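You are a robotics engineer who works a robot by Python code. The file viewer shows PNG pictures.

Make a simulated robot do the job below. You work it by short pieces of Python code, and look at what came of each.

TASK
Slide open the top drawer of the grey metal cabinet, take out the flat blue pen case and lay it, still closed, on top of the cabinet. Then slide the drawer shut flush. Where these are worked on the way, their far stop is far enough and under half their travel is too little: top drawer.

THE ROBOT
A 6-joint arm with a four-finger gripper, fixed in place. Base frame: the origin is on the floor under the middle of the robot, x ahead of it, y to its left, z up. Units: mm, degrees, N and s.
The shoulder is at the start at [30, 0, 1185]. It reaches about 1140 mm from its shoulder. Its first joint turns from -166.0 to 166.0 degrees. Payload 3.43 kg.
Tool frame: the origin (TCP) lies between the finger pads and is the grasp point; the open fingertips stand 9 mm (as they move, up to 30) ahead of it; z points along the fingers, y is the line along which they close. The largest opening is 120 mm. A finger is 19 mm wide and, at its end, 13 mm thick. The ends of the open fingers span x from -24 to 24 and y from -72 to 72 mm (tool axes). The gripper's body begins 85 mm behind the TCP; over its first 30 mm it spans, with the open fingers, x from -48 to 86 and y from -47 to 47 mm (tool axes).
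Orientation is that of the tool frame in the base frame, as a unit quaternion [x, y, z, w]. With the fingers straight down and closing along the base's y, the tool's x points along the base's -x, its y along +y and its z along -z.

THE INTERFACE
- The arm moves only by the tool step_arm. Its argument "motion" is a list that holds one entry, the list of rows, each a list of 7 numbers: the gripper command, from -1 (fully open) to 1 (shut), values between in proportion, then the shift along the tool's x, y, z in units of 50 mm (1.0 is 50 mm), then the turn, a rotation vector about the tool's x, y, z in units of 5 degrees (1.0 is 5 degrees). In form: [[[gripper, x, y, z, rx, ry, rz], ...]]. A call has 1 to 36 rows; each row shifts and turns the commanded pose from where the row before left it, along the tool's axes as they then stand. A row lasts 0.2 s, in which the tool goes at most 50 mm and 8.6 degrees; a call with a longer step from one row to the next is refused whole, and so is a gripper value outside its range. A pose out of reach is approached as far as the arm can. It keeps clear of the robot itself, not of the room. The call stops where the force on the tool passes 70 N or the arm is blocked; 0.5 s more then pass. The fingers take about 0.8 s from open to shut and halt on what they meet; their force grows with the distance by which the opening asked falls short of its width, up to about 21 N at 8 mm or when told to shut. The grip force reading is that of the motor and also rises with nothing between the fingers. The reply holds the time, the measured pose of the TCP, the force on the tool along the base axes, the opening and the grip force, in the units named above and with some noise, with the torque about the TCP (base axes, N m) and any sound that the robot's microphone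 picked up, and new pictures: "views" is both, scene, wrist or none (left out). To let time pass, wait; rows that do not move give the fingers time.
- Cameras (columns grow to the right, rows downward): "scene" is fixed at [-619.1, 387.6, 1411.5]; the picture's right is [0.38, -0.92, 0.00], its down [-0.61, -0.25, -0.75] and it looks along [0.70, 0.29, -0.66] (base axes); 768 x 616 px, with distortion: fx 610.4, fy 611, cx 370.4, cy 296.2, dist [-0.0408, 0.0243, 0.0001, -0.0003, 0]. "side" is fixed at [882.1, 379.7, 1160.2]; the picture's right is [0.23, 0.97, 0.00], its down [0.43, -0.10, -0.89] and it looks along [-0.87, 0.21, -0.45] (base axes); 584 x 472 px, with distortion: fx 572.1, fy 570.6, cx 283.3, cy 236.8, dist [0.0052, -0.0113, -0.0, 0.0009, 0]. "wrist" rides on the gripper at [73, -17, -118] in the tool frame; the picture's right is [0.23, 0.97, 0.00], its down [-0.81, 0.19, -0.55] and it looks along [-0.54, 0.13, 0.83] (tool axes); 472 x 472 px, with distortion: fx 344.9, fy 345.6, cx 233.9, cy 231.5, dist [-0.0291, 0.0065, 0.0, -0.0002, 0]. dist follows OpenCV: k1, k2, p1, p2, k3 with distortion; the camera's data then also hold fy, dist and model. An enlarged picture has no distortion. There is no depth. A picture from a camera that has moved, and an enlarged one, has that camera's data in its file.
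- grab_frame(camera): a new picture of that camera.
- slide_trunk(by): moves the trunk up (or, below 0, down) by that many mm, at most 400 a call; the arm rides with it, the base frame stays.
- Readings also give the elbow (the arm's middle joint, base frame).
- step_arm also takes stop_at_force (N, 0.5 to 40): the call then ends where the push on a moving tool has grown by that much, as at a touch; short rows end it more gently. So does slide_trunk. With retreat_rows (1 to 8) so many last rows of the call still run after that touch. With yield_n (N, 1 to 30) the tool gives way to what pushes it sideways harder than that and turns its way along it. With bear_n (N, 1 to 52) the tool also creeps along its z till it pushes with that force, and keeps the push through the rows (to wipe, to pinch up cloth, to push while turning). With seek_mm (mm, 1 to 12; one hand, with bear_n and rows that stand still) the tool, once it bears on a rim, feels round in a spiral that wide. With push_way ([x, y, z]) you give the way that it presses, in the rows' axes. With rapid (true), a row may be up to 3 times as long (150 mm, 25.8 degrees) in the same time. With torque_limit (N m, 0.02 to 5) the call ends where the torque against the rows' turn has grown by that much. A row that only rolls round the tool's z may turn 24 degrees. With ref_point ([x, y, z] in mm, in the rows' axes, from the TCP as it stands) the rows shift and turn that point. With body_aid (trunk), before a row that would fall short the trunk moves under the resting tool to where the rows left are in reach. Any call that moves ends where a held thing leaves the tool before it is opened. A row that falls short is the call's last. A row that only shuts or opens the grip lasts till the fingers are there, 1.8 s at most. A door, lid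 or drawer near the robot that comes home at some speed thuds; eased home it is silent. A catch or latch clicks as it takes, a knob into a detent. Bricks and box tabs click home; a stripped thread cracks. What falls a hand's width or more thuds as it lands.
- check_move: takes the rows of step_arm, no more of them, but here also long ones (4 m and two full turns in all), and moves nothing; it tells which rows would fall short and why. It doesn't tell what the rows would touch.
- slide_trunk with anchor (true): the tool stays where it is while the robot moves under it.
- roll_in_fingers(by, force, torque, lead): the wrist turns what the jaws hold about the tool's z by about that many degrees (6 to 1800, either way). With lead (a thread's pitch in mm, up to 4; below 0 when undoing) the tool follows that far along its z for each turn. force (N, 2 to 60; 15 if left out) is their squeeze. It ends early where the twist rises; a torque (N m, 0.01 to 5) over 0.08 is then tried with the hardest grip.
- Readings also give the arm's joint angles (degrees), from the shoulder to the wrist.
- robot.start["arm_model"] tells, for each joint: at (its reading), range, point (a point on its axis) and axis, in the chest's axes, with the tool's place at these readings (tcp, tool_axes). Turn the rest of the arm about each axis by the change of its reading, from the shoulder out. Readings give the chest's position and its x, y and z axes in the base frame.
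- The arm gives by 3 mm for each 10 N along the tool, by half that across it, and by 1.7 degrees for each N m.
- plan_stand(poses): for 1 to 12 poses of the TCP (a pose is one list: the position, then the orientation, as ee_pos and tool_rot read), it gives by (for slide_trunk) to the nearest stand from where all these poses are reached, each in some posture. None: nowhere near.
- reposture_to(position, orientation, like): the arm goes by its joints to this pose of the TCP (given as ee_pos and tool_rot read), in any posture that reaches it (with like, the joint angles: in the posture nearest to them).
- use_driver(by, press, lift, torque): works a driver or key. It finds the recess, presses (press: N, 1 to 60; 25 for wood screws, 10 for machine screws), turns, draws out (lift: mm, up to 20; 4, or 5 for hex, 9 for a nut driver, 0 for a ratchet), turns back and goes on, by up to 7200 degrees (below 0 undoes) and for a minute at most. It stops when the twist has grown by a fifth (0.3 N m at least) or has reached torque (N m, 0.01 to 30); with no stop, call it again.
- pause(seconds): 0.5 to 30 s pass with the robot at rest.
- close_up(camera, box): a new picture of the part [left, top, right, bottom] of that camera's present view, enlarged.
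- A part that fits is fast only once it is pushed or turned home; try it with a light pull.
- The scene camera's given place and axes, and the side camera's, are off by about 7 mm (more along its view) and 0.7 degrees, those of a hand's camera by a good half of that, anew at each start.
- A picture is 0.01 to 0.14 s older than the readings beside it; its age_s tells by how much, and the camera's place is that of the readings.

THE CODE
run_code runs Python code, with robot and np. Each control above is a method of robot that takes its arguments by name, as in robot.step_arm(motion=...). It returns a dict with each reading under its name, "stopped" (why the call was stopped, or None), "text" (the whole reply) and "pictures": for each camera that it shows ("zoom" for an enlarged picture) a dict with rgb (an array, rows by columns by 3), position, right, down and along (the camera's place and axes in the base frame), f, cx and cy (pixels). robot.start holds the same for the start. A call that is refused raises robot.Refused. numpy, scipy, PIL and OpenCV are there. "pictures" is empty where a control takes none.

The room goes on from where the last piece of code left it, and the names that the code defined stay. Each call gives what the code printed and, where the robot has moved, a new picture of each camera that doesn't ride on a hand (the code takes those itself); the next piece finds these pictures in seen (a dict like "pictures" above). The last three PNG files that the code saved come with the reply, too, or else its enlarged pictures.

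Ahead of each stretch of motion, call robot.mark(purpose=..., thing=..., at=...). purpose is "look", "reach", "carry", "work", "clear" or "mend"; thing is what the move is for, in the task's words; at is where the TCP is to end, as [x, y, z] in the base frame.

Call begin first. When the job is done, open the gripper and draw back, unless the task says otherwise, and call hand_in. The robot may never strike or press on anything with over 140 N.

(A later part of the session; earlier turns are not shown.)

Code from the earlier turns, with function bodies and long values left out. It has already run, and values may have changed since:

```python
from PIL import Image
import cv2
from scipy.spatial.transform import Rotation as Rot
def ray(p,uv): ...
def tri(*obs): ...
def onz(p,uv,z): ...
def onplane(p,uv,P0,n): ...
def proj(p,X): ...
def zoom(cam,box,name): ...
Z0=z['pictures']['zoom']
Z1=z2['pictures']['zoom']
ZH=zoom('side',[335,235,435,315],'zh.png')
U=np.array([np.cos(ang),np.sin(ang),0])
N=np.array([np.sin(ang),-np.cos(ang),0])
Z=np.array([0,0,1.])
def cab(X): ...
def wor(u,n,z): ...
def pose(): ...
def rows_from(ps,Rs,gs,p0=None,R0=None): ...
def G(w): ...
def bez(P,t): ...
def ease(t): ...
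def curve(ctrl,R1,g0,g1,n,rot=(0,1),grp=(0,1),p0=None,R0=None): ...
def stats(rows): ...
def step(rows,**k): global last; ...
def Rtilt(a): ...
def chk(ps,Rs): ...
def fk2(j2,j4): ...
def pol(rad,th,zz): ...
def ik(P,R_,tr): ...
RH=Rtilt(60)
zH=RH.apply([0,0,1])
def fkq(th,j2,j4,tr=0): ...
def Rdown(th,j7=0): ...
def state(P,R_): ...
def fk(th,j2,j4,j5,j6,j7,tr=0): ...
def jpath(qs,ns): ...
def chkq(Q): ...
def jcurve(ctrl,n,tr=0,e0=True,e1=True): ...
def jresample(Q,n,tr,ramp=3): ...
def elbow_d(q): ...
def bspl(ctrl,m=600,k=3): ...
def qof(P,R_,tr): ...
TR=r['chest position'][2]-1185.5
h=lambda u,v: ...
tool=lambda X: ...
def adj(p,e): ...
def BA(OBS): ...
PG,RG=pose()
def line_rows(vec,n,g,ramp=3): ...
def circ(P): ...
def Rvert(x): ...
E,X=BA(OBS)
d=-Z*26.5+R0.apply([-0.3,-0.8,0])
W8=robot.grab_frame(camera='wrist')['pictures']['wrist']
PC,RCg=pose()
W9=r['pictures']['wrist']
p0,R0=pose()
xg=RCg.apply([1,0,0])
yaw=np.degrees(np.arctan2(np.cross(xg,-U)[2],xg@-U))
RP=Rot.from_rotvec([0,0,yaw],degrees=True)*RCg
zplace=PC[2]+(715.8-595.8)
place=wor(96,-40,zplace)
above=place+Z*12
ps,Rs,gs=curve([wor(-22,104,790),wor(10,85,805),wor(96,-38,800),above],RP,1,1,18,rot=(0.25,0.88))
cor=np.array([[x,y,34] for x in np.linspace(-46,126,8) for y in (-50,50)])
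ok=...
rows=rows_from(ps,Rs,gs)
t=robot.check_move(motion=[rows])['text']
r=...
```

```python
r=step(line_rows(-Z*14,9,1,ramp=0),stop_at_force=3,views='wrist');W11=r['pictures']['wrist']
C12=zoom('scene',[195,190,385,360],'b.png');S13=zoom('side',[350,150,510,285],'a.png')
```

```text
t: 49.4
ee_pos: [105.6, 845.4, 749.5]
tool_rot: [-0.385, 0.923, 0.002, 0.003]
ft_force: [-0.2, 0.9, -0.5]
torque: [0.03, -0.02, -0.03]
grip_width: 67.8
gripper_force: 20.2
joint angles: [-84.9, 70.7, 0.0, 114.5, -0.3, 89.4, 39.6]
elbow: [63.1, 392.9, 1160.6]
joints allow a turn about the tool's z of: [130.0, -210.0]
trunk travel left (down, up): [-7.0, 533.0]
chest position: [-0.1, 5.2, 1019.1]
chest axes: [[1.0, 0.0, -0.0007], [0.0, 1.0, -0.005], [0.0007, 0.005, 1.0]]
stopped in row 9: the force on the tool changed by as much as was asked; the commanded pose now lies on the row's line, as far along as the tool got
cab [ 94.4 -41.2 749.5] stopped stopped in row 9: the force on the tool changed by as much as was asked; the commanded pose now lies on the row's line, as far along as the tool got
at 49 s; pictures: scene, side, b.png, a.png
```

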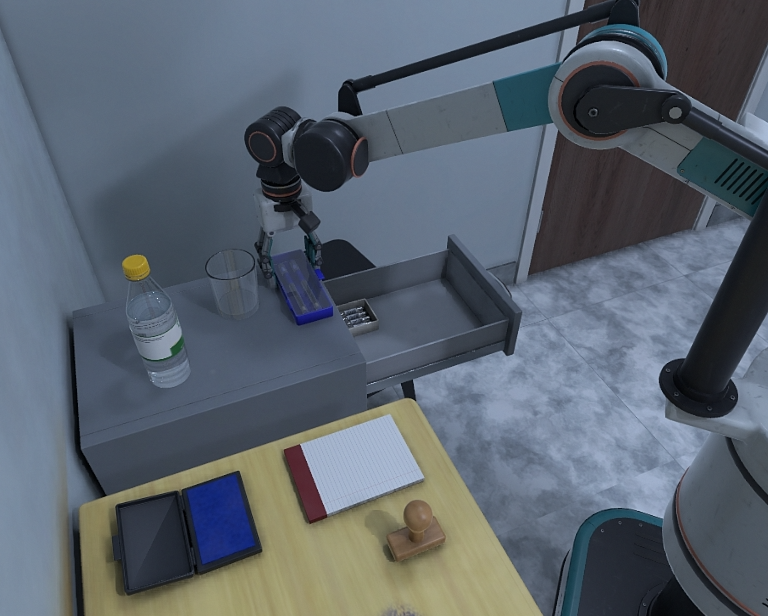

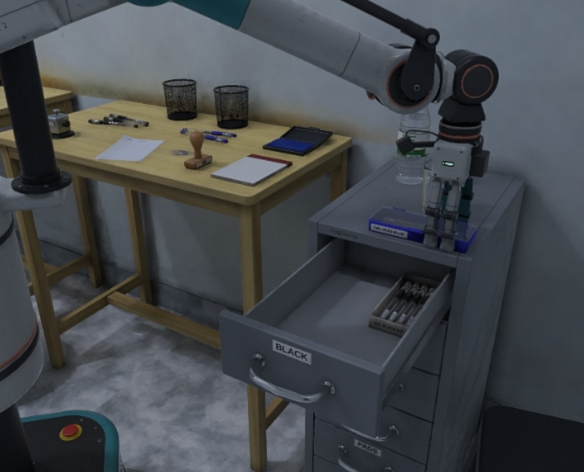

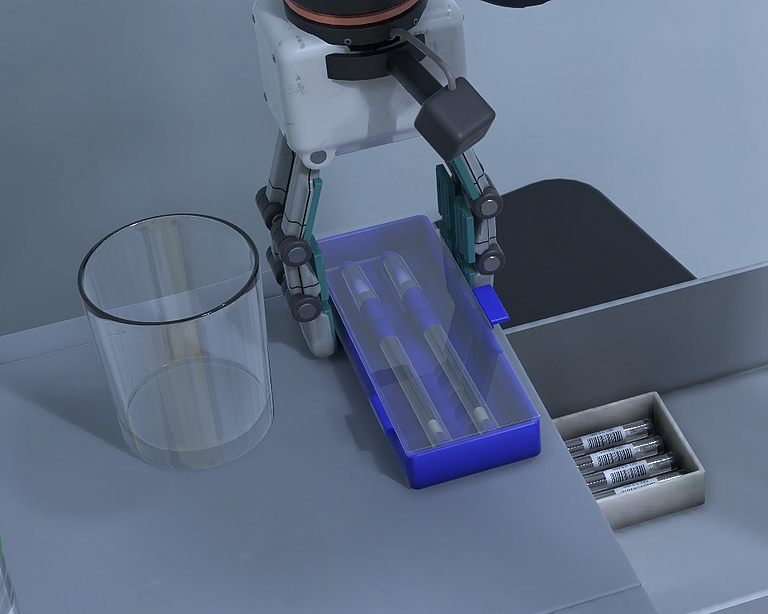

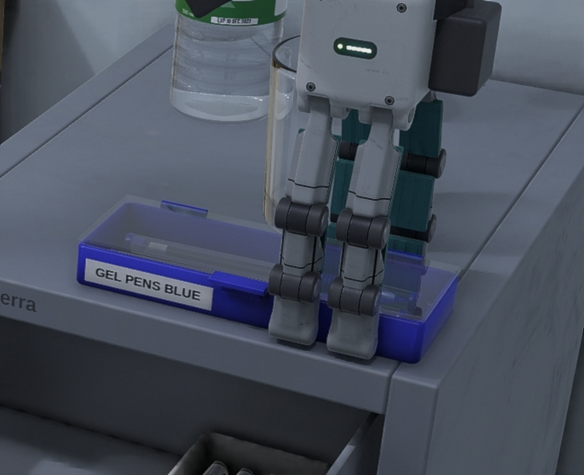

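```python
p0,R0=pose()
robot.mark(purpose='clear',thing='flat blue pen case',at=[float(x) for x in (p0+Z*40)])
r=robot.step_arm(motion=[[[G(78),0,0,0,0,0,0]]]);last=r;print(r['grip_width'],r['ee_pos'],r['ft_force'])
p0,R0=pose()
hp=wor(2.6,350.3,648.5);hpre=hp-zH*32
ps,Rs,gs=curve([p0+Z*110,p0+Z*70+N*40,wor(30,300,790),hpre-zH*150+N*10,hpre-zH*60,hpre],RH,G(78),G(27),23,rot=(0.2,0.85),grp=(0.25,0.7))
for q,R_ in zip(ps,Rs): print(cab(q),cab(q+R_.apply([0,28,30])),ik(q,R_,TR)[:4])
rows=rows_from(ps,Rs,gs);print(stats(rows))
t=robot.check_move(motion=[rows])['text'];print(t)
W12=robot.grab_frame(camera='wrist')['pictures']['wrist']
Image.fromarray(W12['rgb']).resize((944,944),Image.LANCZOS).save('w12.png')
```

```text
77.6 [107.5, 846.9, 749.3] [-0.5, -0.2, 0.3]
[ 96.8 -40.7 760. ] [ 97.1 -68.7 730. ] [-84.8  71.7   0.  112.5]
[ 96.7 -39.4 774.4] [ 97.  -67.4 744.4] [-84.8  70.4   0.  111.7]
[ 96.1 -34.1 791.5] [ 96.4 -62.1 761.5] [-84.5  68.4   0.  111.1]
[ 93.9 -19.5 806.2] [ 94.2 -47.5 776.2] [-83.8  65.3   0.  112. ]
[ 90.1   2.7 813.5] [ 90.4 -25.3 783.5] [-82.8  62.    0.  114.3]
[ 85.5  28.4 816.1] [8.580e+01 3.000e-01 7.862e+02] [-81.5  58.9   0.  117.2]
[ 80.3  56.1 816.3] [ 80.6  26.9 787.5] [-79.5  55.4   0.  120.8]
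[ 74.7  85.3 815.1] [ 74.9  55.  787.5] [-77.3  52.2   0.  124.4]
[ 68.7 115.8 812.9] [ 68.9  84.2 786.7] [-74.7  49.5   0.  127.9]
[ 62.4 147.1 810.1] [ 62.6 114.3 785.3] [-72.   47.1   0.  131.2]
[ 55.9 178.8 806.7] [ 56.1 145.  783.4] [-68.9  45.2   0.  134.4]
[ 49.3 210.6 802.7] [ 49.4 175.8 781.1] [-65.7  43.7   0.  137.4]
[ 42.6 242.2 798.2] [ 42.7 206.4 778.2] [-62.3  42.7   0.  140.3]
[ 35.9 273.1 793.1] [ 36.  236.4 774.7] [-58.8  42.2   0.  143.1]
[ 29.3 302.9 786.9] [ 29.3 265.4 770.2] [-55.2  42.1   0.  145.7]
[ 22.7 331.  779.4] [ 22.8 292.8 764.3] [-51.7  42.6   0.  148.3]
[ 16.4 356.6 769.6] [ 16.4 317.9 756. ] [-48.4  43.7   0.  150.8]
[ 10.3 377.7 755.6] [ 10.3 338.5 743.4] [-45.5  45.6   0.  153.7]
[  5.6 388.4 735.3] [  5.6 349.1 723.3] [-44.3  48.    0.  156.4]
[  3.4 385.8 714.6] [  3.4 346.6 702.7] [-44.6  50.7   0.  158.8]
[  2.8 378.7 698.2] [  2.8 339.5 686.2] [-45.3  52.9   0.  160.5]
[  2.6 371.7 685.5] [  2.6 332.4 673.5] [-46.   54.6   0.  161.7]
[  2.6 366.3 676.2] [  2.6 327.1 664.2] [-46.6  55.9   0.  162.5]
(np.float64(32.8), np.float64(2.7))
every row is in reach
at 50 s; pictures: scene, side, w12.png
```

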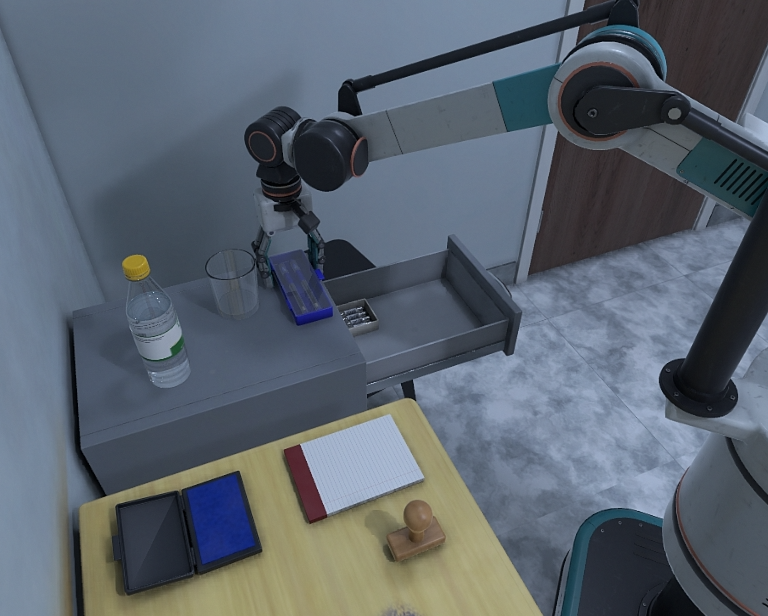

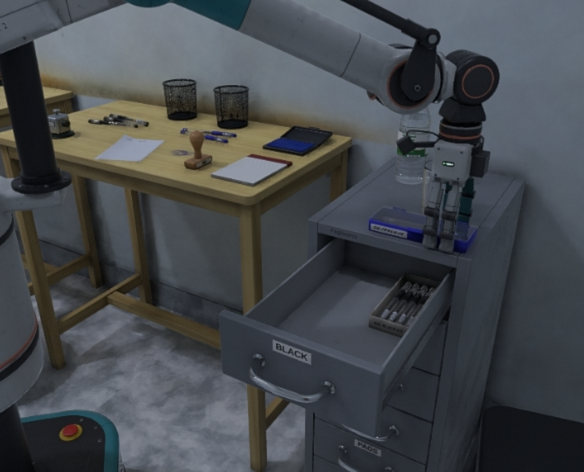

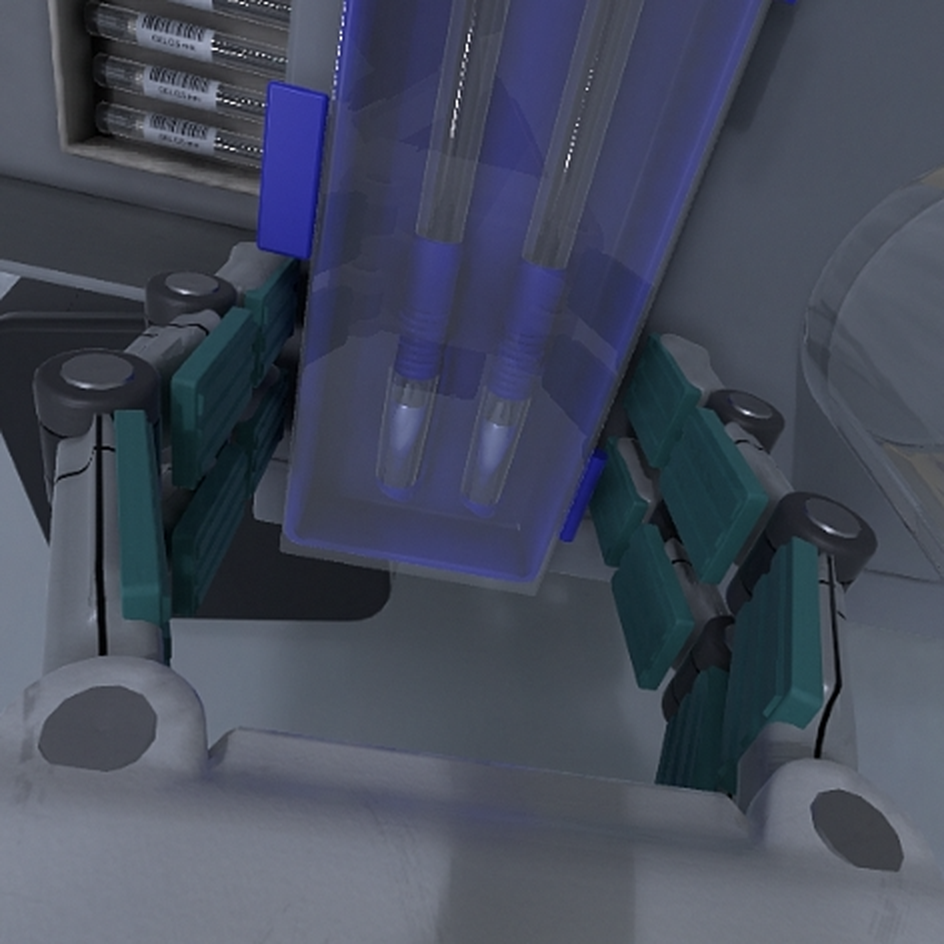

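```python
robot.mark(purpose='reach',thing='top drawer handle',at=[float(x) for x in hp])
r=step(rows,views='wrist');W13=r['pictures']['wrist']
Image.fromarray(W13['rgb']).resize((944,944),Image.LANCZOS).save('w13.png')
S14=zoom('side',[350,150,510,285],'a.png')
w13=adj(W13,E['w']);print('expected foot px',proj(w13,X['footL']+N*300)*2+.5,'label',proj(w13,X['labBL']+N*300)*2+.5)
```

```text
t: 55.4
ee_pos: [330.0, 491.7, 676.6]
tool_rot: [-0.372, 0.891, 0.24, -0.098]
ft_force: [-0.6, 0.0, -0.3]
torque: [0.0, -0.03, -0.02]
grip_width: 27.1
gripper_force: 0.1
joint angles: [-46.5, 55.3, 0.0, 162.8, 30.1, 89.0, 0.7]
elbow: [266.9, 249.6, 1259.3]
joints allow a turn about the tool's z of: [170.0, -170.0]
trunk travel left (down, up): [-7.0, 533.0]
chest position: [3.4, 2.5, 1020.0]
chest axes: [[1.0, -0.0001, -0.0024], [0.0001, 1.0, -0.0031], [0.0024, 0.0031, 1.0]]
cab [  3.  367.6 676.6] stopped None
expected foot px [664.36563667 152.02899692] label [695.68028176 287.79903154]
at 55 s; pictures: scene, side, w13.png, a.png
```

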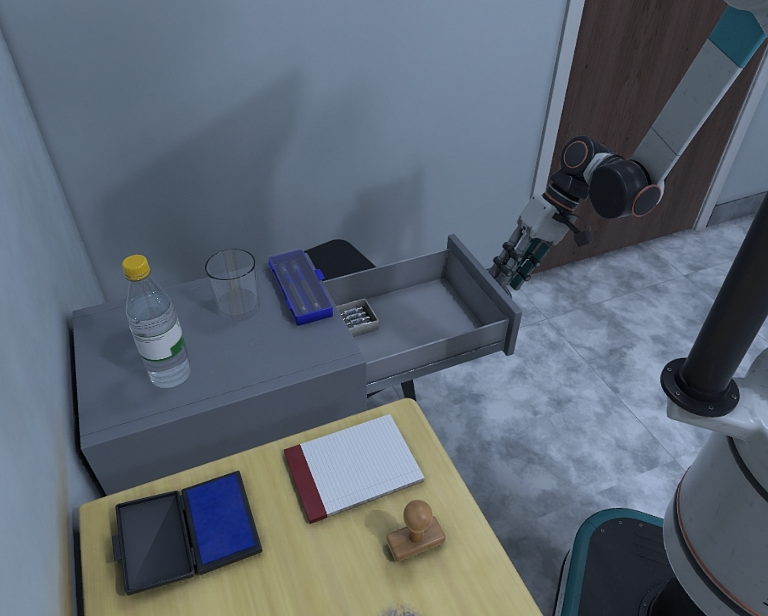

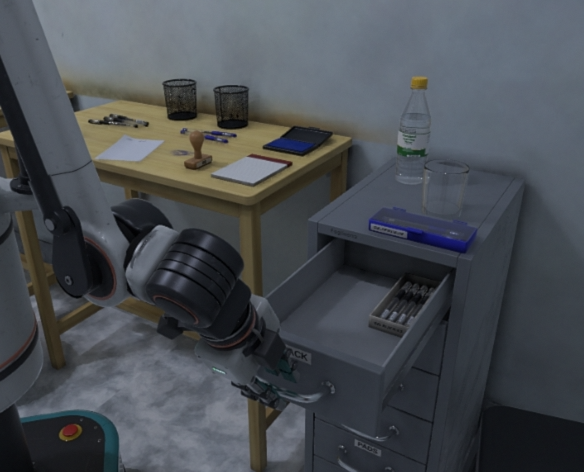

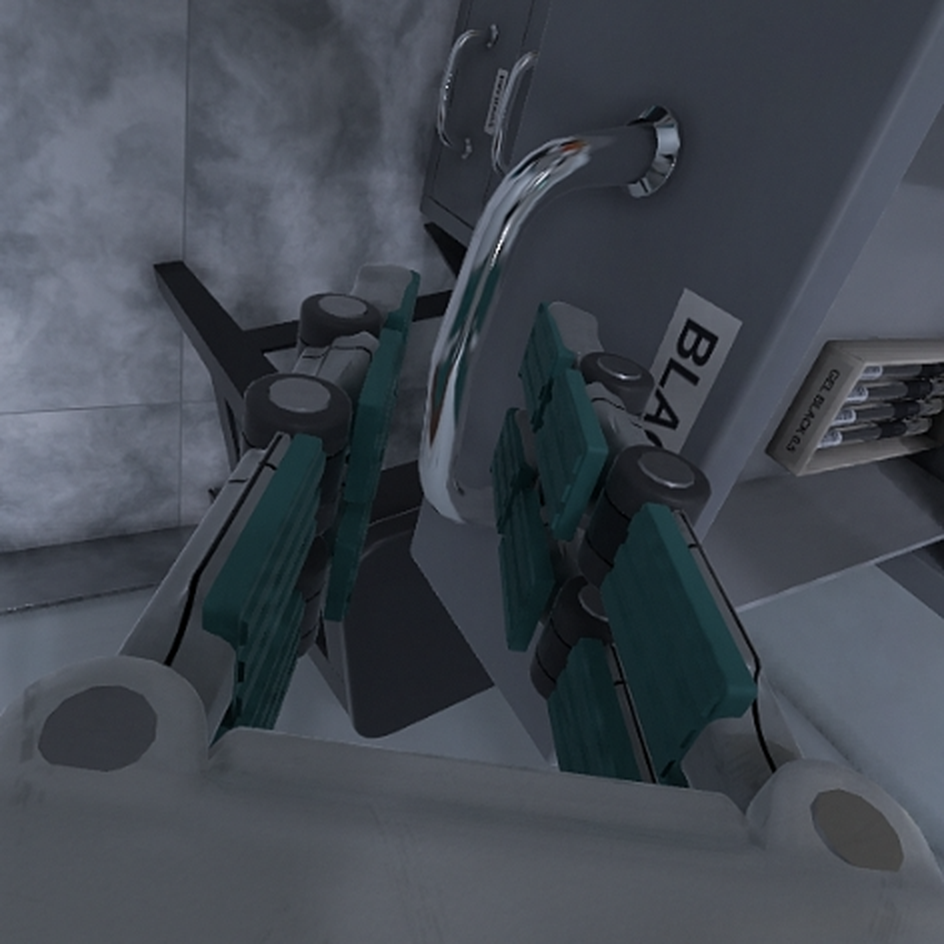

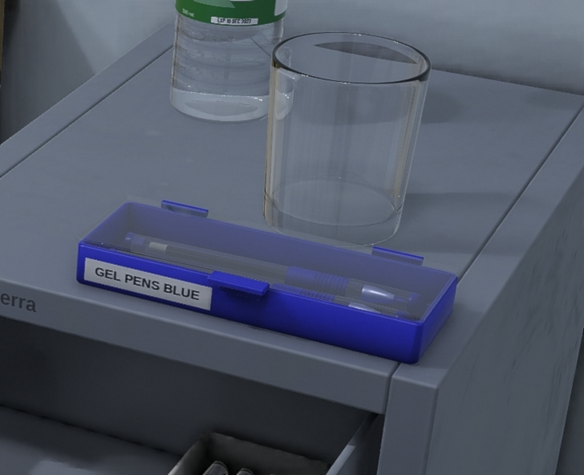

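```python
hp=wor(3.2,351.2,648.3)
ps,Rs,gs=curve([hp],RH,G(27),G(27),4)
r=step(rows_from(ps,Rs,gs)+[[1,0,0,0,0,0,0]])
if r['stopped'] is None and 10<r['grip_width']<16:
    robot.mark(purpose='work',thing='top drawer',at=[float(x) for x in PG])
    p0,R0=pose();dist=(p0-PG)@N;print(dist)
    r=step(line_rows(-N*(dist-16),20,1,ramp=4),yield_n=8)
    if r['stopped'] is None:
        r=step(line_rows(-N*21,9,1,ramp=0),stop_at_force=9,views='wrist')
W14=robot.grab_frame(camera='wrist')['pictures']['wrist']
Image.fromarray(W14['rgb']).resize((944,944),Image.LANCZOS).save('w14.png')
S15=zoom('side',[290,150,540,400],'a.png');C15=zoom('scene',[300,260,420,370],'b.png')
```

```text
t: 57.1
ee_pos: [317.9, 503.4, 646.6]
tool_rot: [-0.375, 0.89, 0.241, -0.096]
ft_force: [-0.3, -0.1, -0.4]
torque: [0.17, -0.19, 0.34]
grip_width: 12.6
gripper_force: 20.8
joint angles: [-48.1, 59.4, 0.0, 165.1, 30.1, 88.0, 2.0]
elbow: [268.7, 268.9, 1232.1]
joints allow a turn about the tool's z of: [170.0, -170.0]
trunk travel left (down, up): [-7.0, 533.0]
chest position: [3.3, 2.4, 1020.0]
chest axes: [[1.0, 0.0, -0.0023], [-0.0001, 1.0, -0.003], [0.0023, 0.003, 1.0]]
cab [  2.7 350.7 646.6] stopped None
300.44967132616404
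t: 61.5
ee_pos: [117.1, 704.9, 646.9]
tool_rot: [-0.379, 0.888, 0.24, -0.101]
ft_force: [-2.8, -7.1, 0.4]
torque: [0.27, -0.14, 0.16]
grip_width: 12.2
gripper_force: 20.6
joint angles: [-74.3, 63.4, 0.0, 154.0, 27.1, 75.9, 24.7]
elbow: [135.1, 360.9, 1207.1]
joints allow a turn about the tool's z of: [140.0, -190.0]
trunk travel left (down, up): [-7.0, 533.0]
chest position: [0.9, 4.3, 1020.0]
chest axes: [[1.0, 0.0, -0.001], [0.0, 1.0, -0.0037], [0.001, 0.0037, 1.0]]
cab [  3.2  66.3 646.9] stopped None
t: 63.5
ee_pos: [103.9, 718.0, 647.9]
tool_rot: [-0.379, 0.888, 0.239, -0.102]
ft_force: [-0.5, -10.8, 0.1]
torque: [0.22, -0.16, 0.21]
grip_width: 12.2
gripper_force: 21.2
joint angles: [-75.8, 64.0, 0.0, 152.6, 26.7, 75.3, 26.1]
elbow: [122.7, 364.9, 1204.5]
joints allow a turn about the tool's z of: [140.0, -200.0]
trunk travel left (down, up): [-7.0, 533.0]
chest position: [1.0, 4.0, 1020.0]
chest axes: [[1.0, -0.0003, -0.001], [0.0003, 1.0, -0.0034], [0.001, 0.0034, 1.0]]
heard: click
cab [  3.1  47.7 647.9] stopped None
at 64 s; pictures: scene, side, w14.png, a.png, b.png
```

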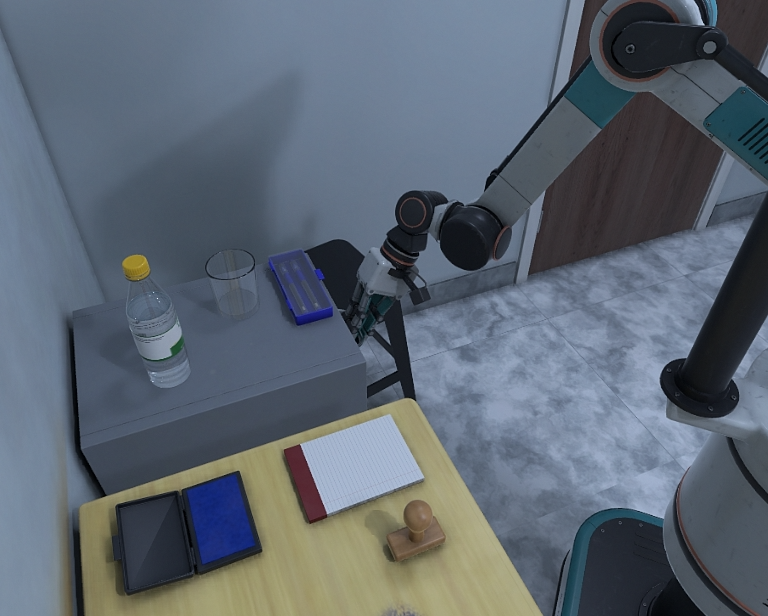

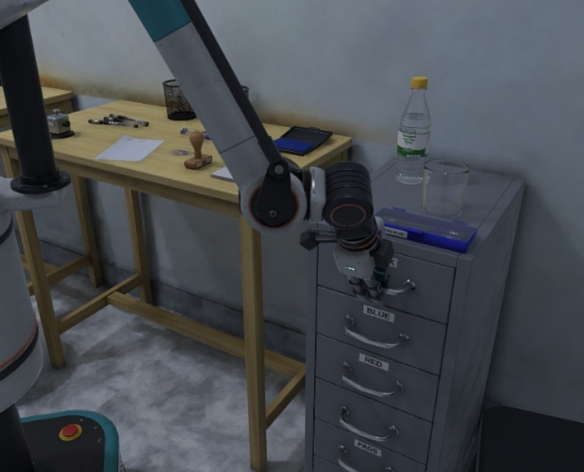

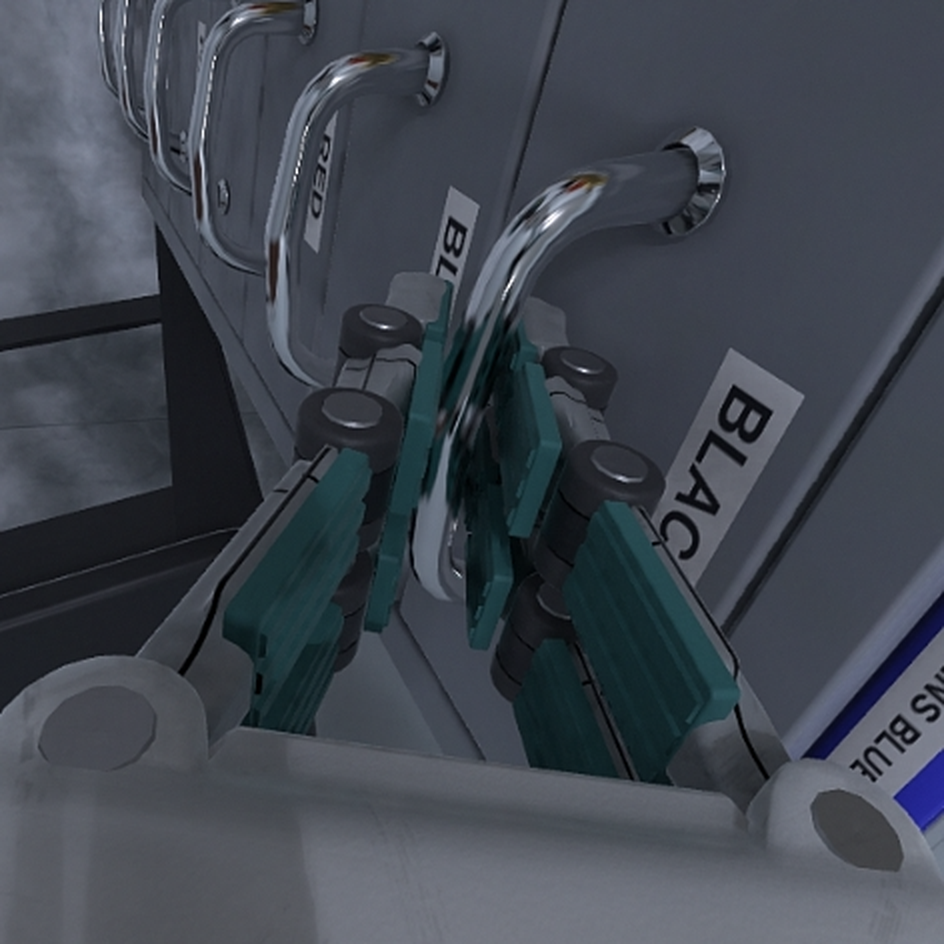

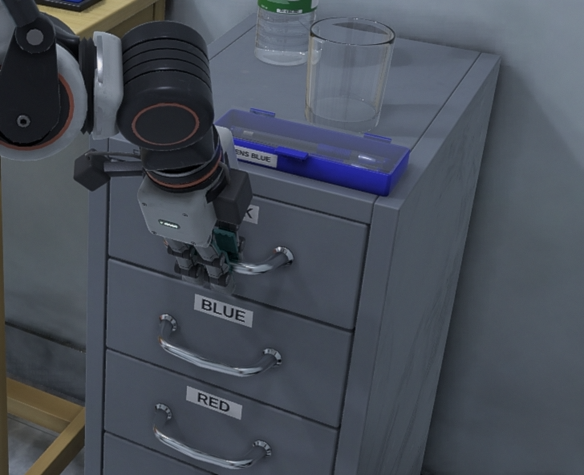

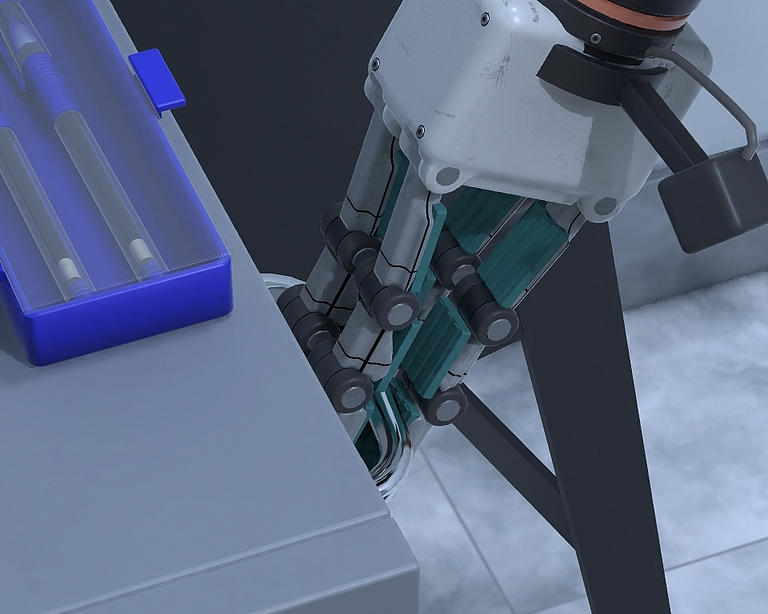

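```python
ZH2=zoom('side',[335,235,435,315],'zh2.png')
def shift(A,B,box):
    a=cv2.cvtColor(A['rgb'],cv2.COLOR_RGB2GRAY);b=cv2.cvtColor(B['rgb'],cv2.COLOR_RGB2GRAY)
    l,t,r_,bo=box;m=cv2.matchTemplate(b[t-15:bo+15,l-15:r_+15],a[t:bo,l:r_],cv2.TM_CCOEFF_NORMED)
    _,v,_,loc=cv2.minMaxLoc(m);return np.array(loc)-15,v
sh,v=shift(ZH,ZH2,(385,255,480,345));print('handle foot shift px (3.3 px/mm)',sh,v)
if np.abs(sh).max()<=2:
    p0,R0=pose();end=wor(3,170,790)
    robot.mark(purpose='clear',thing='top drawer handle',at=[float(x) for x in end])
    r=robot.step_arm(motion=[[[G(26),0,0,0,0,0,0]]]);last=r;print(r['grip_width'],cab(r['ee_pos']),r['ft_force'])
    p0,R0=pose()
    ps,Rs,gs=curve([p0-zH*90+N*4,end],RH,G(26),-1,10,grp=(0.42,1))
    r=step(rows_from(ps,Rs,gs))
    ZH3=zoom('side',[335,235,435,315],'zh3.png');print(shift(ZH,ZH3,(60,85,480,355)))
    S16=zoom('side',[290,150,540,400],'a.png');C16=zoom('scene',[50,220,430,520],'b.png')
    print('glass',shift(Z0,S16,(300,16,400,100)),'bottle',shift(Z1,C16,(140,70,290,345)))
```

```text
handle foot shift px (3.3 px/mm) [0 0] 0.9245226383209229
25.9 [  2.3  46.3 646.9] [-0.1, 0.2, 0.5]
t: 67.4
ee_pos: [189.7, 633.7, 791.0]
tool_rot: [-0.366, 0.894, 0.239, -0.101]
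ft_force: [0.3, 1.4, 1.3]
torque: [-0.04, -0.04, -0.02]
grip_width: 120.0
gripper_force: 0.1
joint angles: [-65.7, 43.2, 0.0, 146.4, 28.6, 79.7, 18.5]
elbow: [145.7, 256.2, 1325.1]
joints allow a turn about the tool's z of: [150.0, -190.0]
trunk travel left (down, up): [-7.0, 533.0]
chest position: [1.4, 4.0, 1020.0]
chest axes: [[1.0, 0.0, -0.0015], [0.0, 1.0, -0.0035], [0.0015, 0.0035, 1.0]]
cab [  4.2 167.9 791. ] stopped None
(array([0, 0]), 0.9734885096549988)
glass (array([0, 0]), 0.922228991985321) bottle (array([0, 0]), 0.8558937311172485)
at 67 s; pictures: scene, side, zh3.png, a.png, b.png
```

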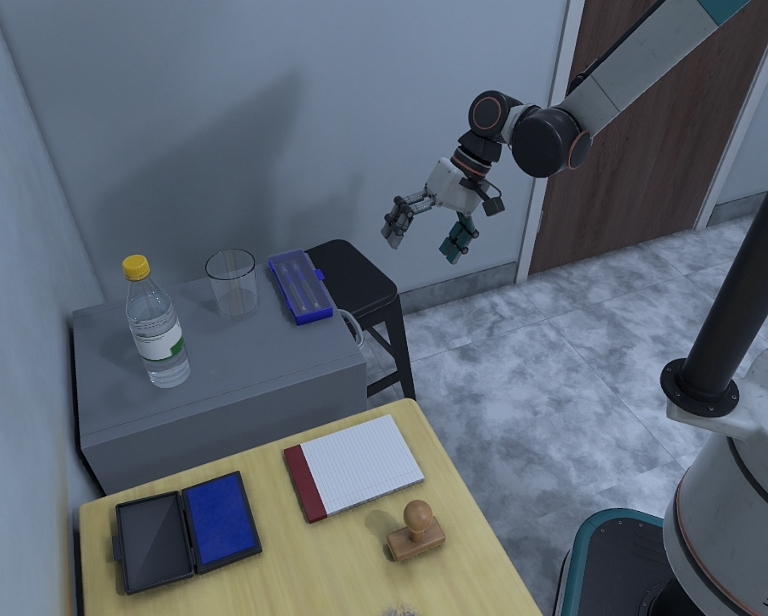

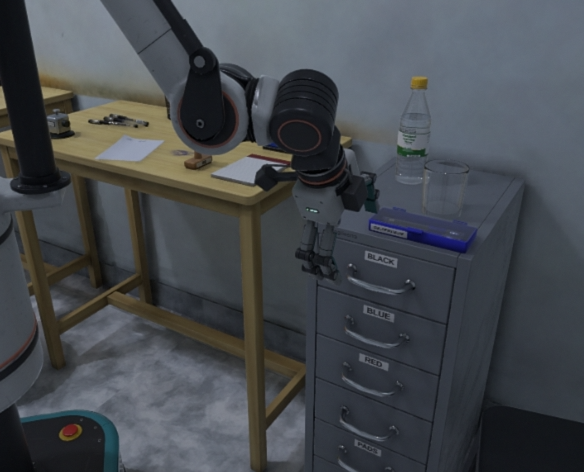

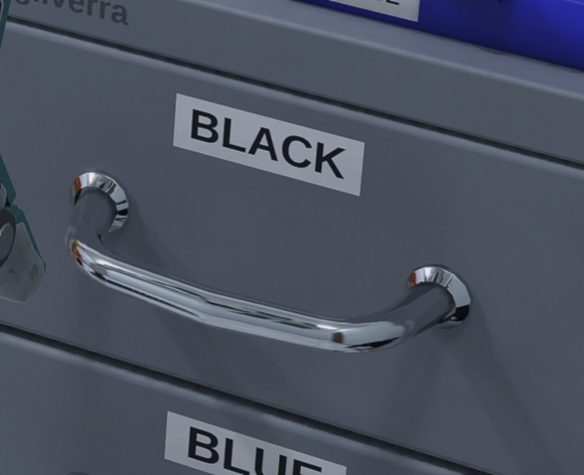

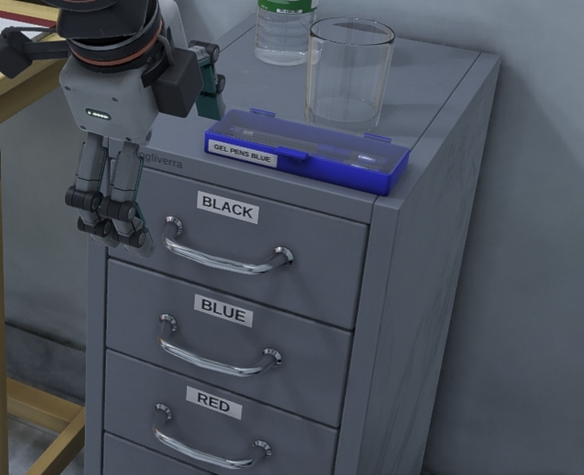

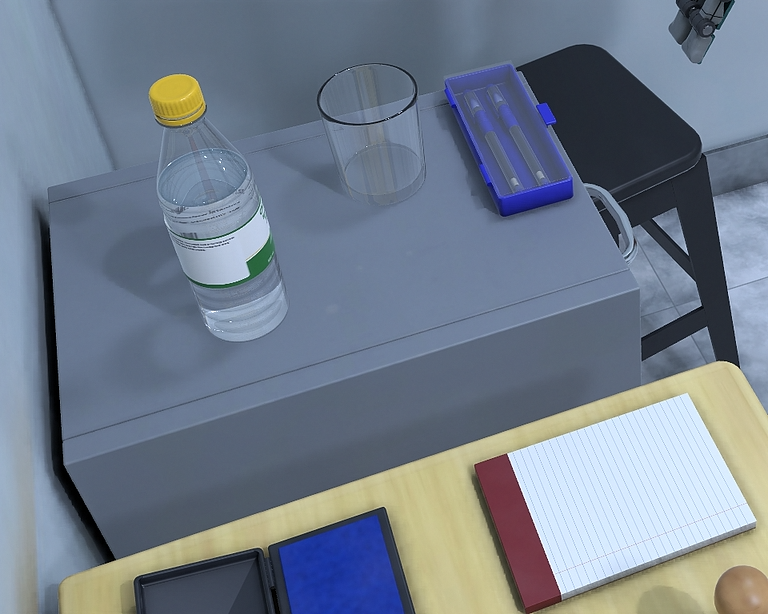

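Request:
hand_in()

```text
Handed in.
```

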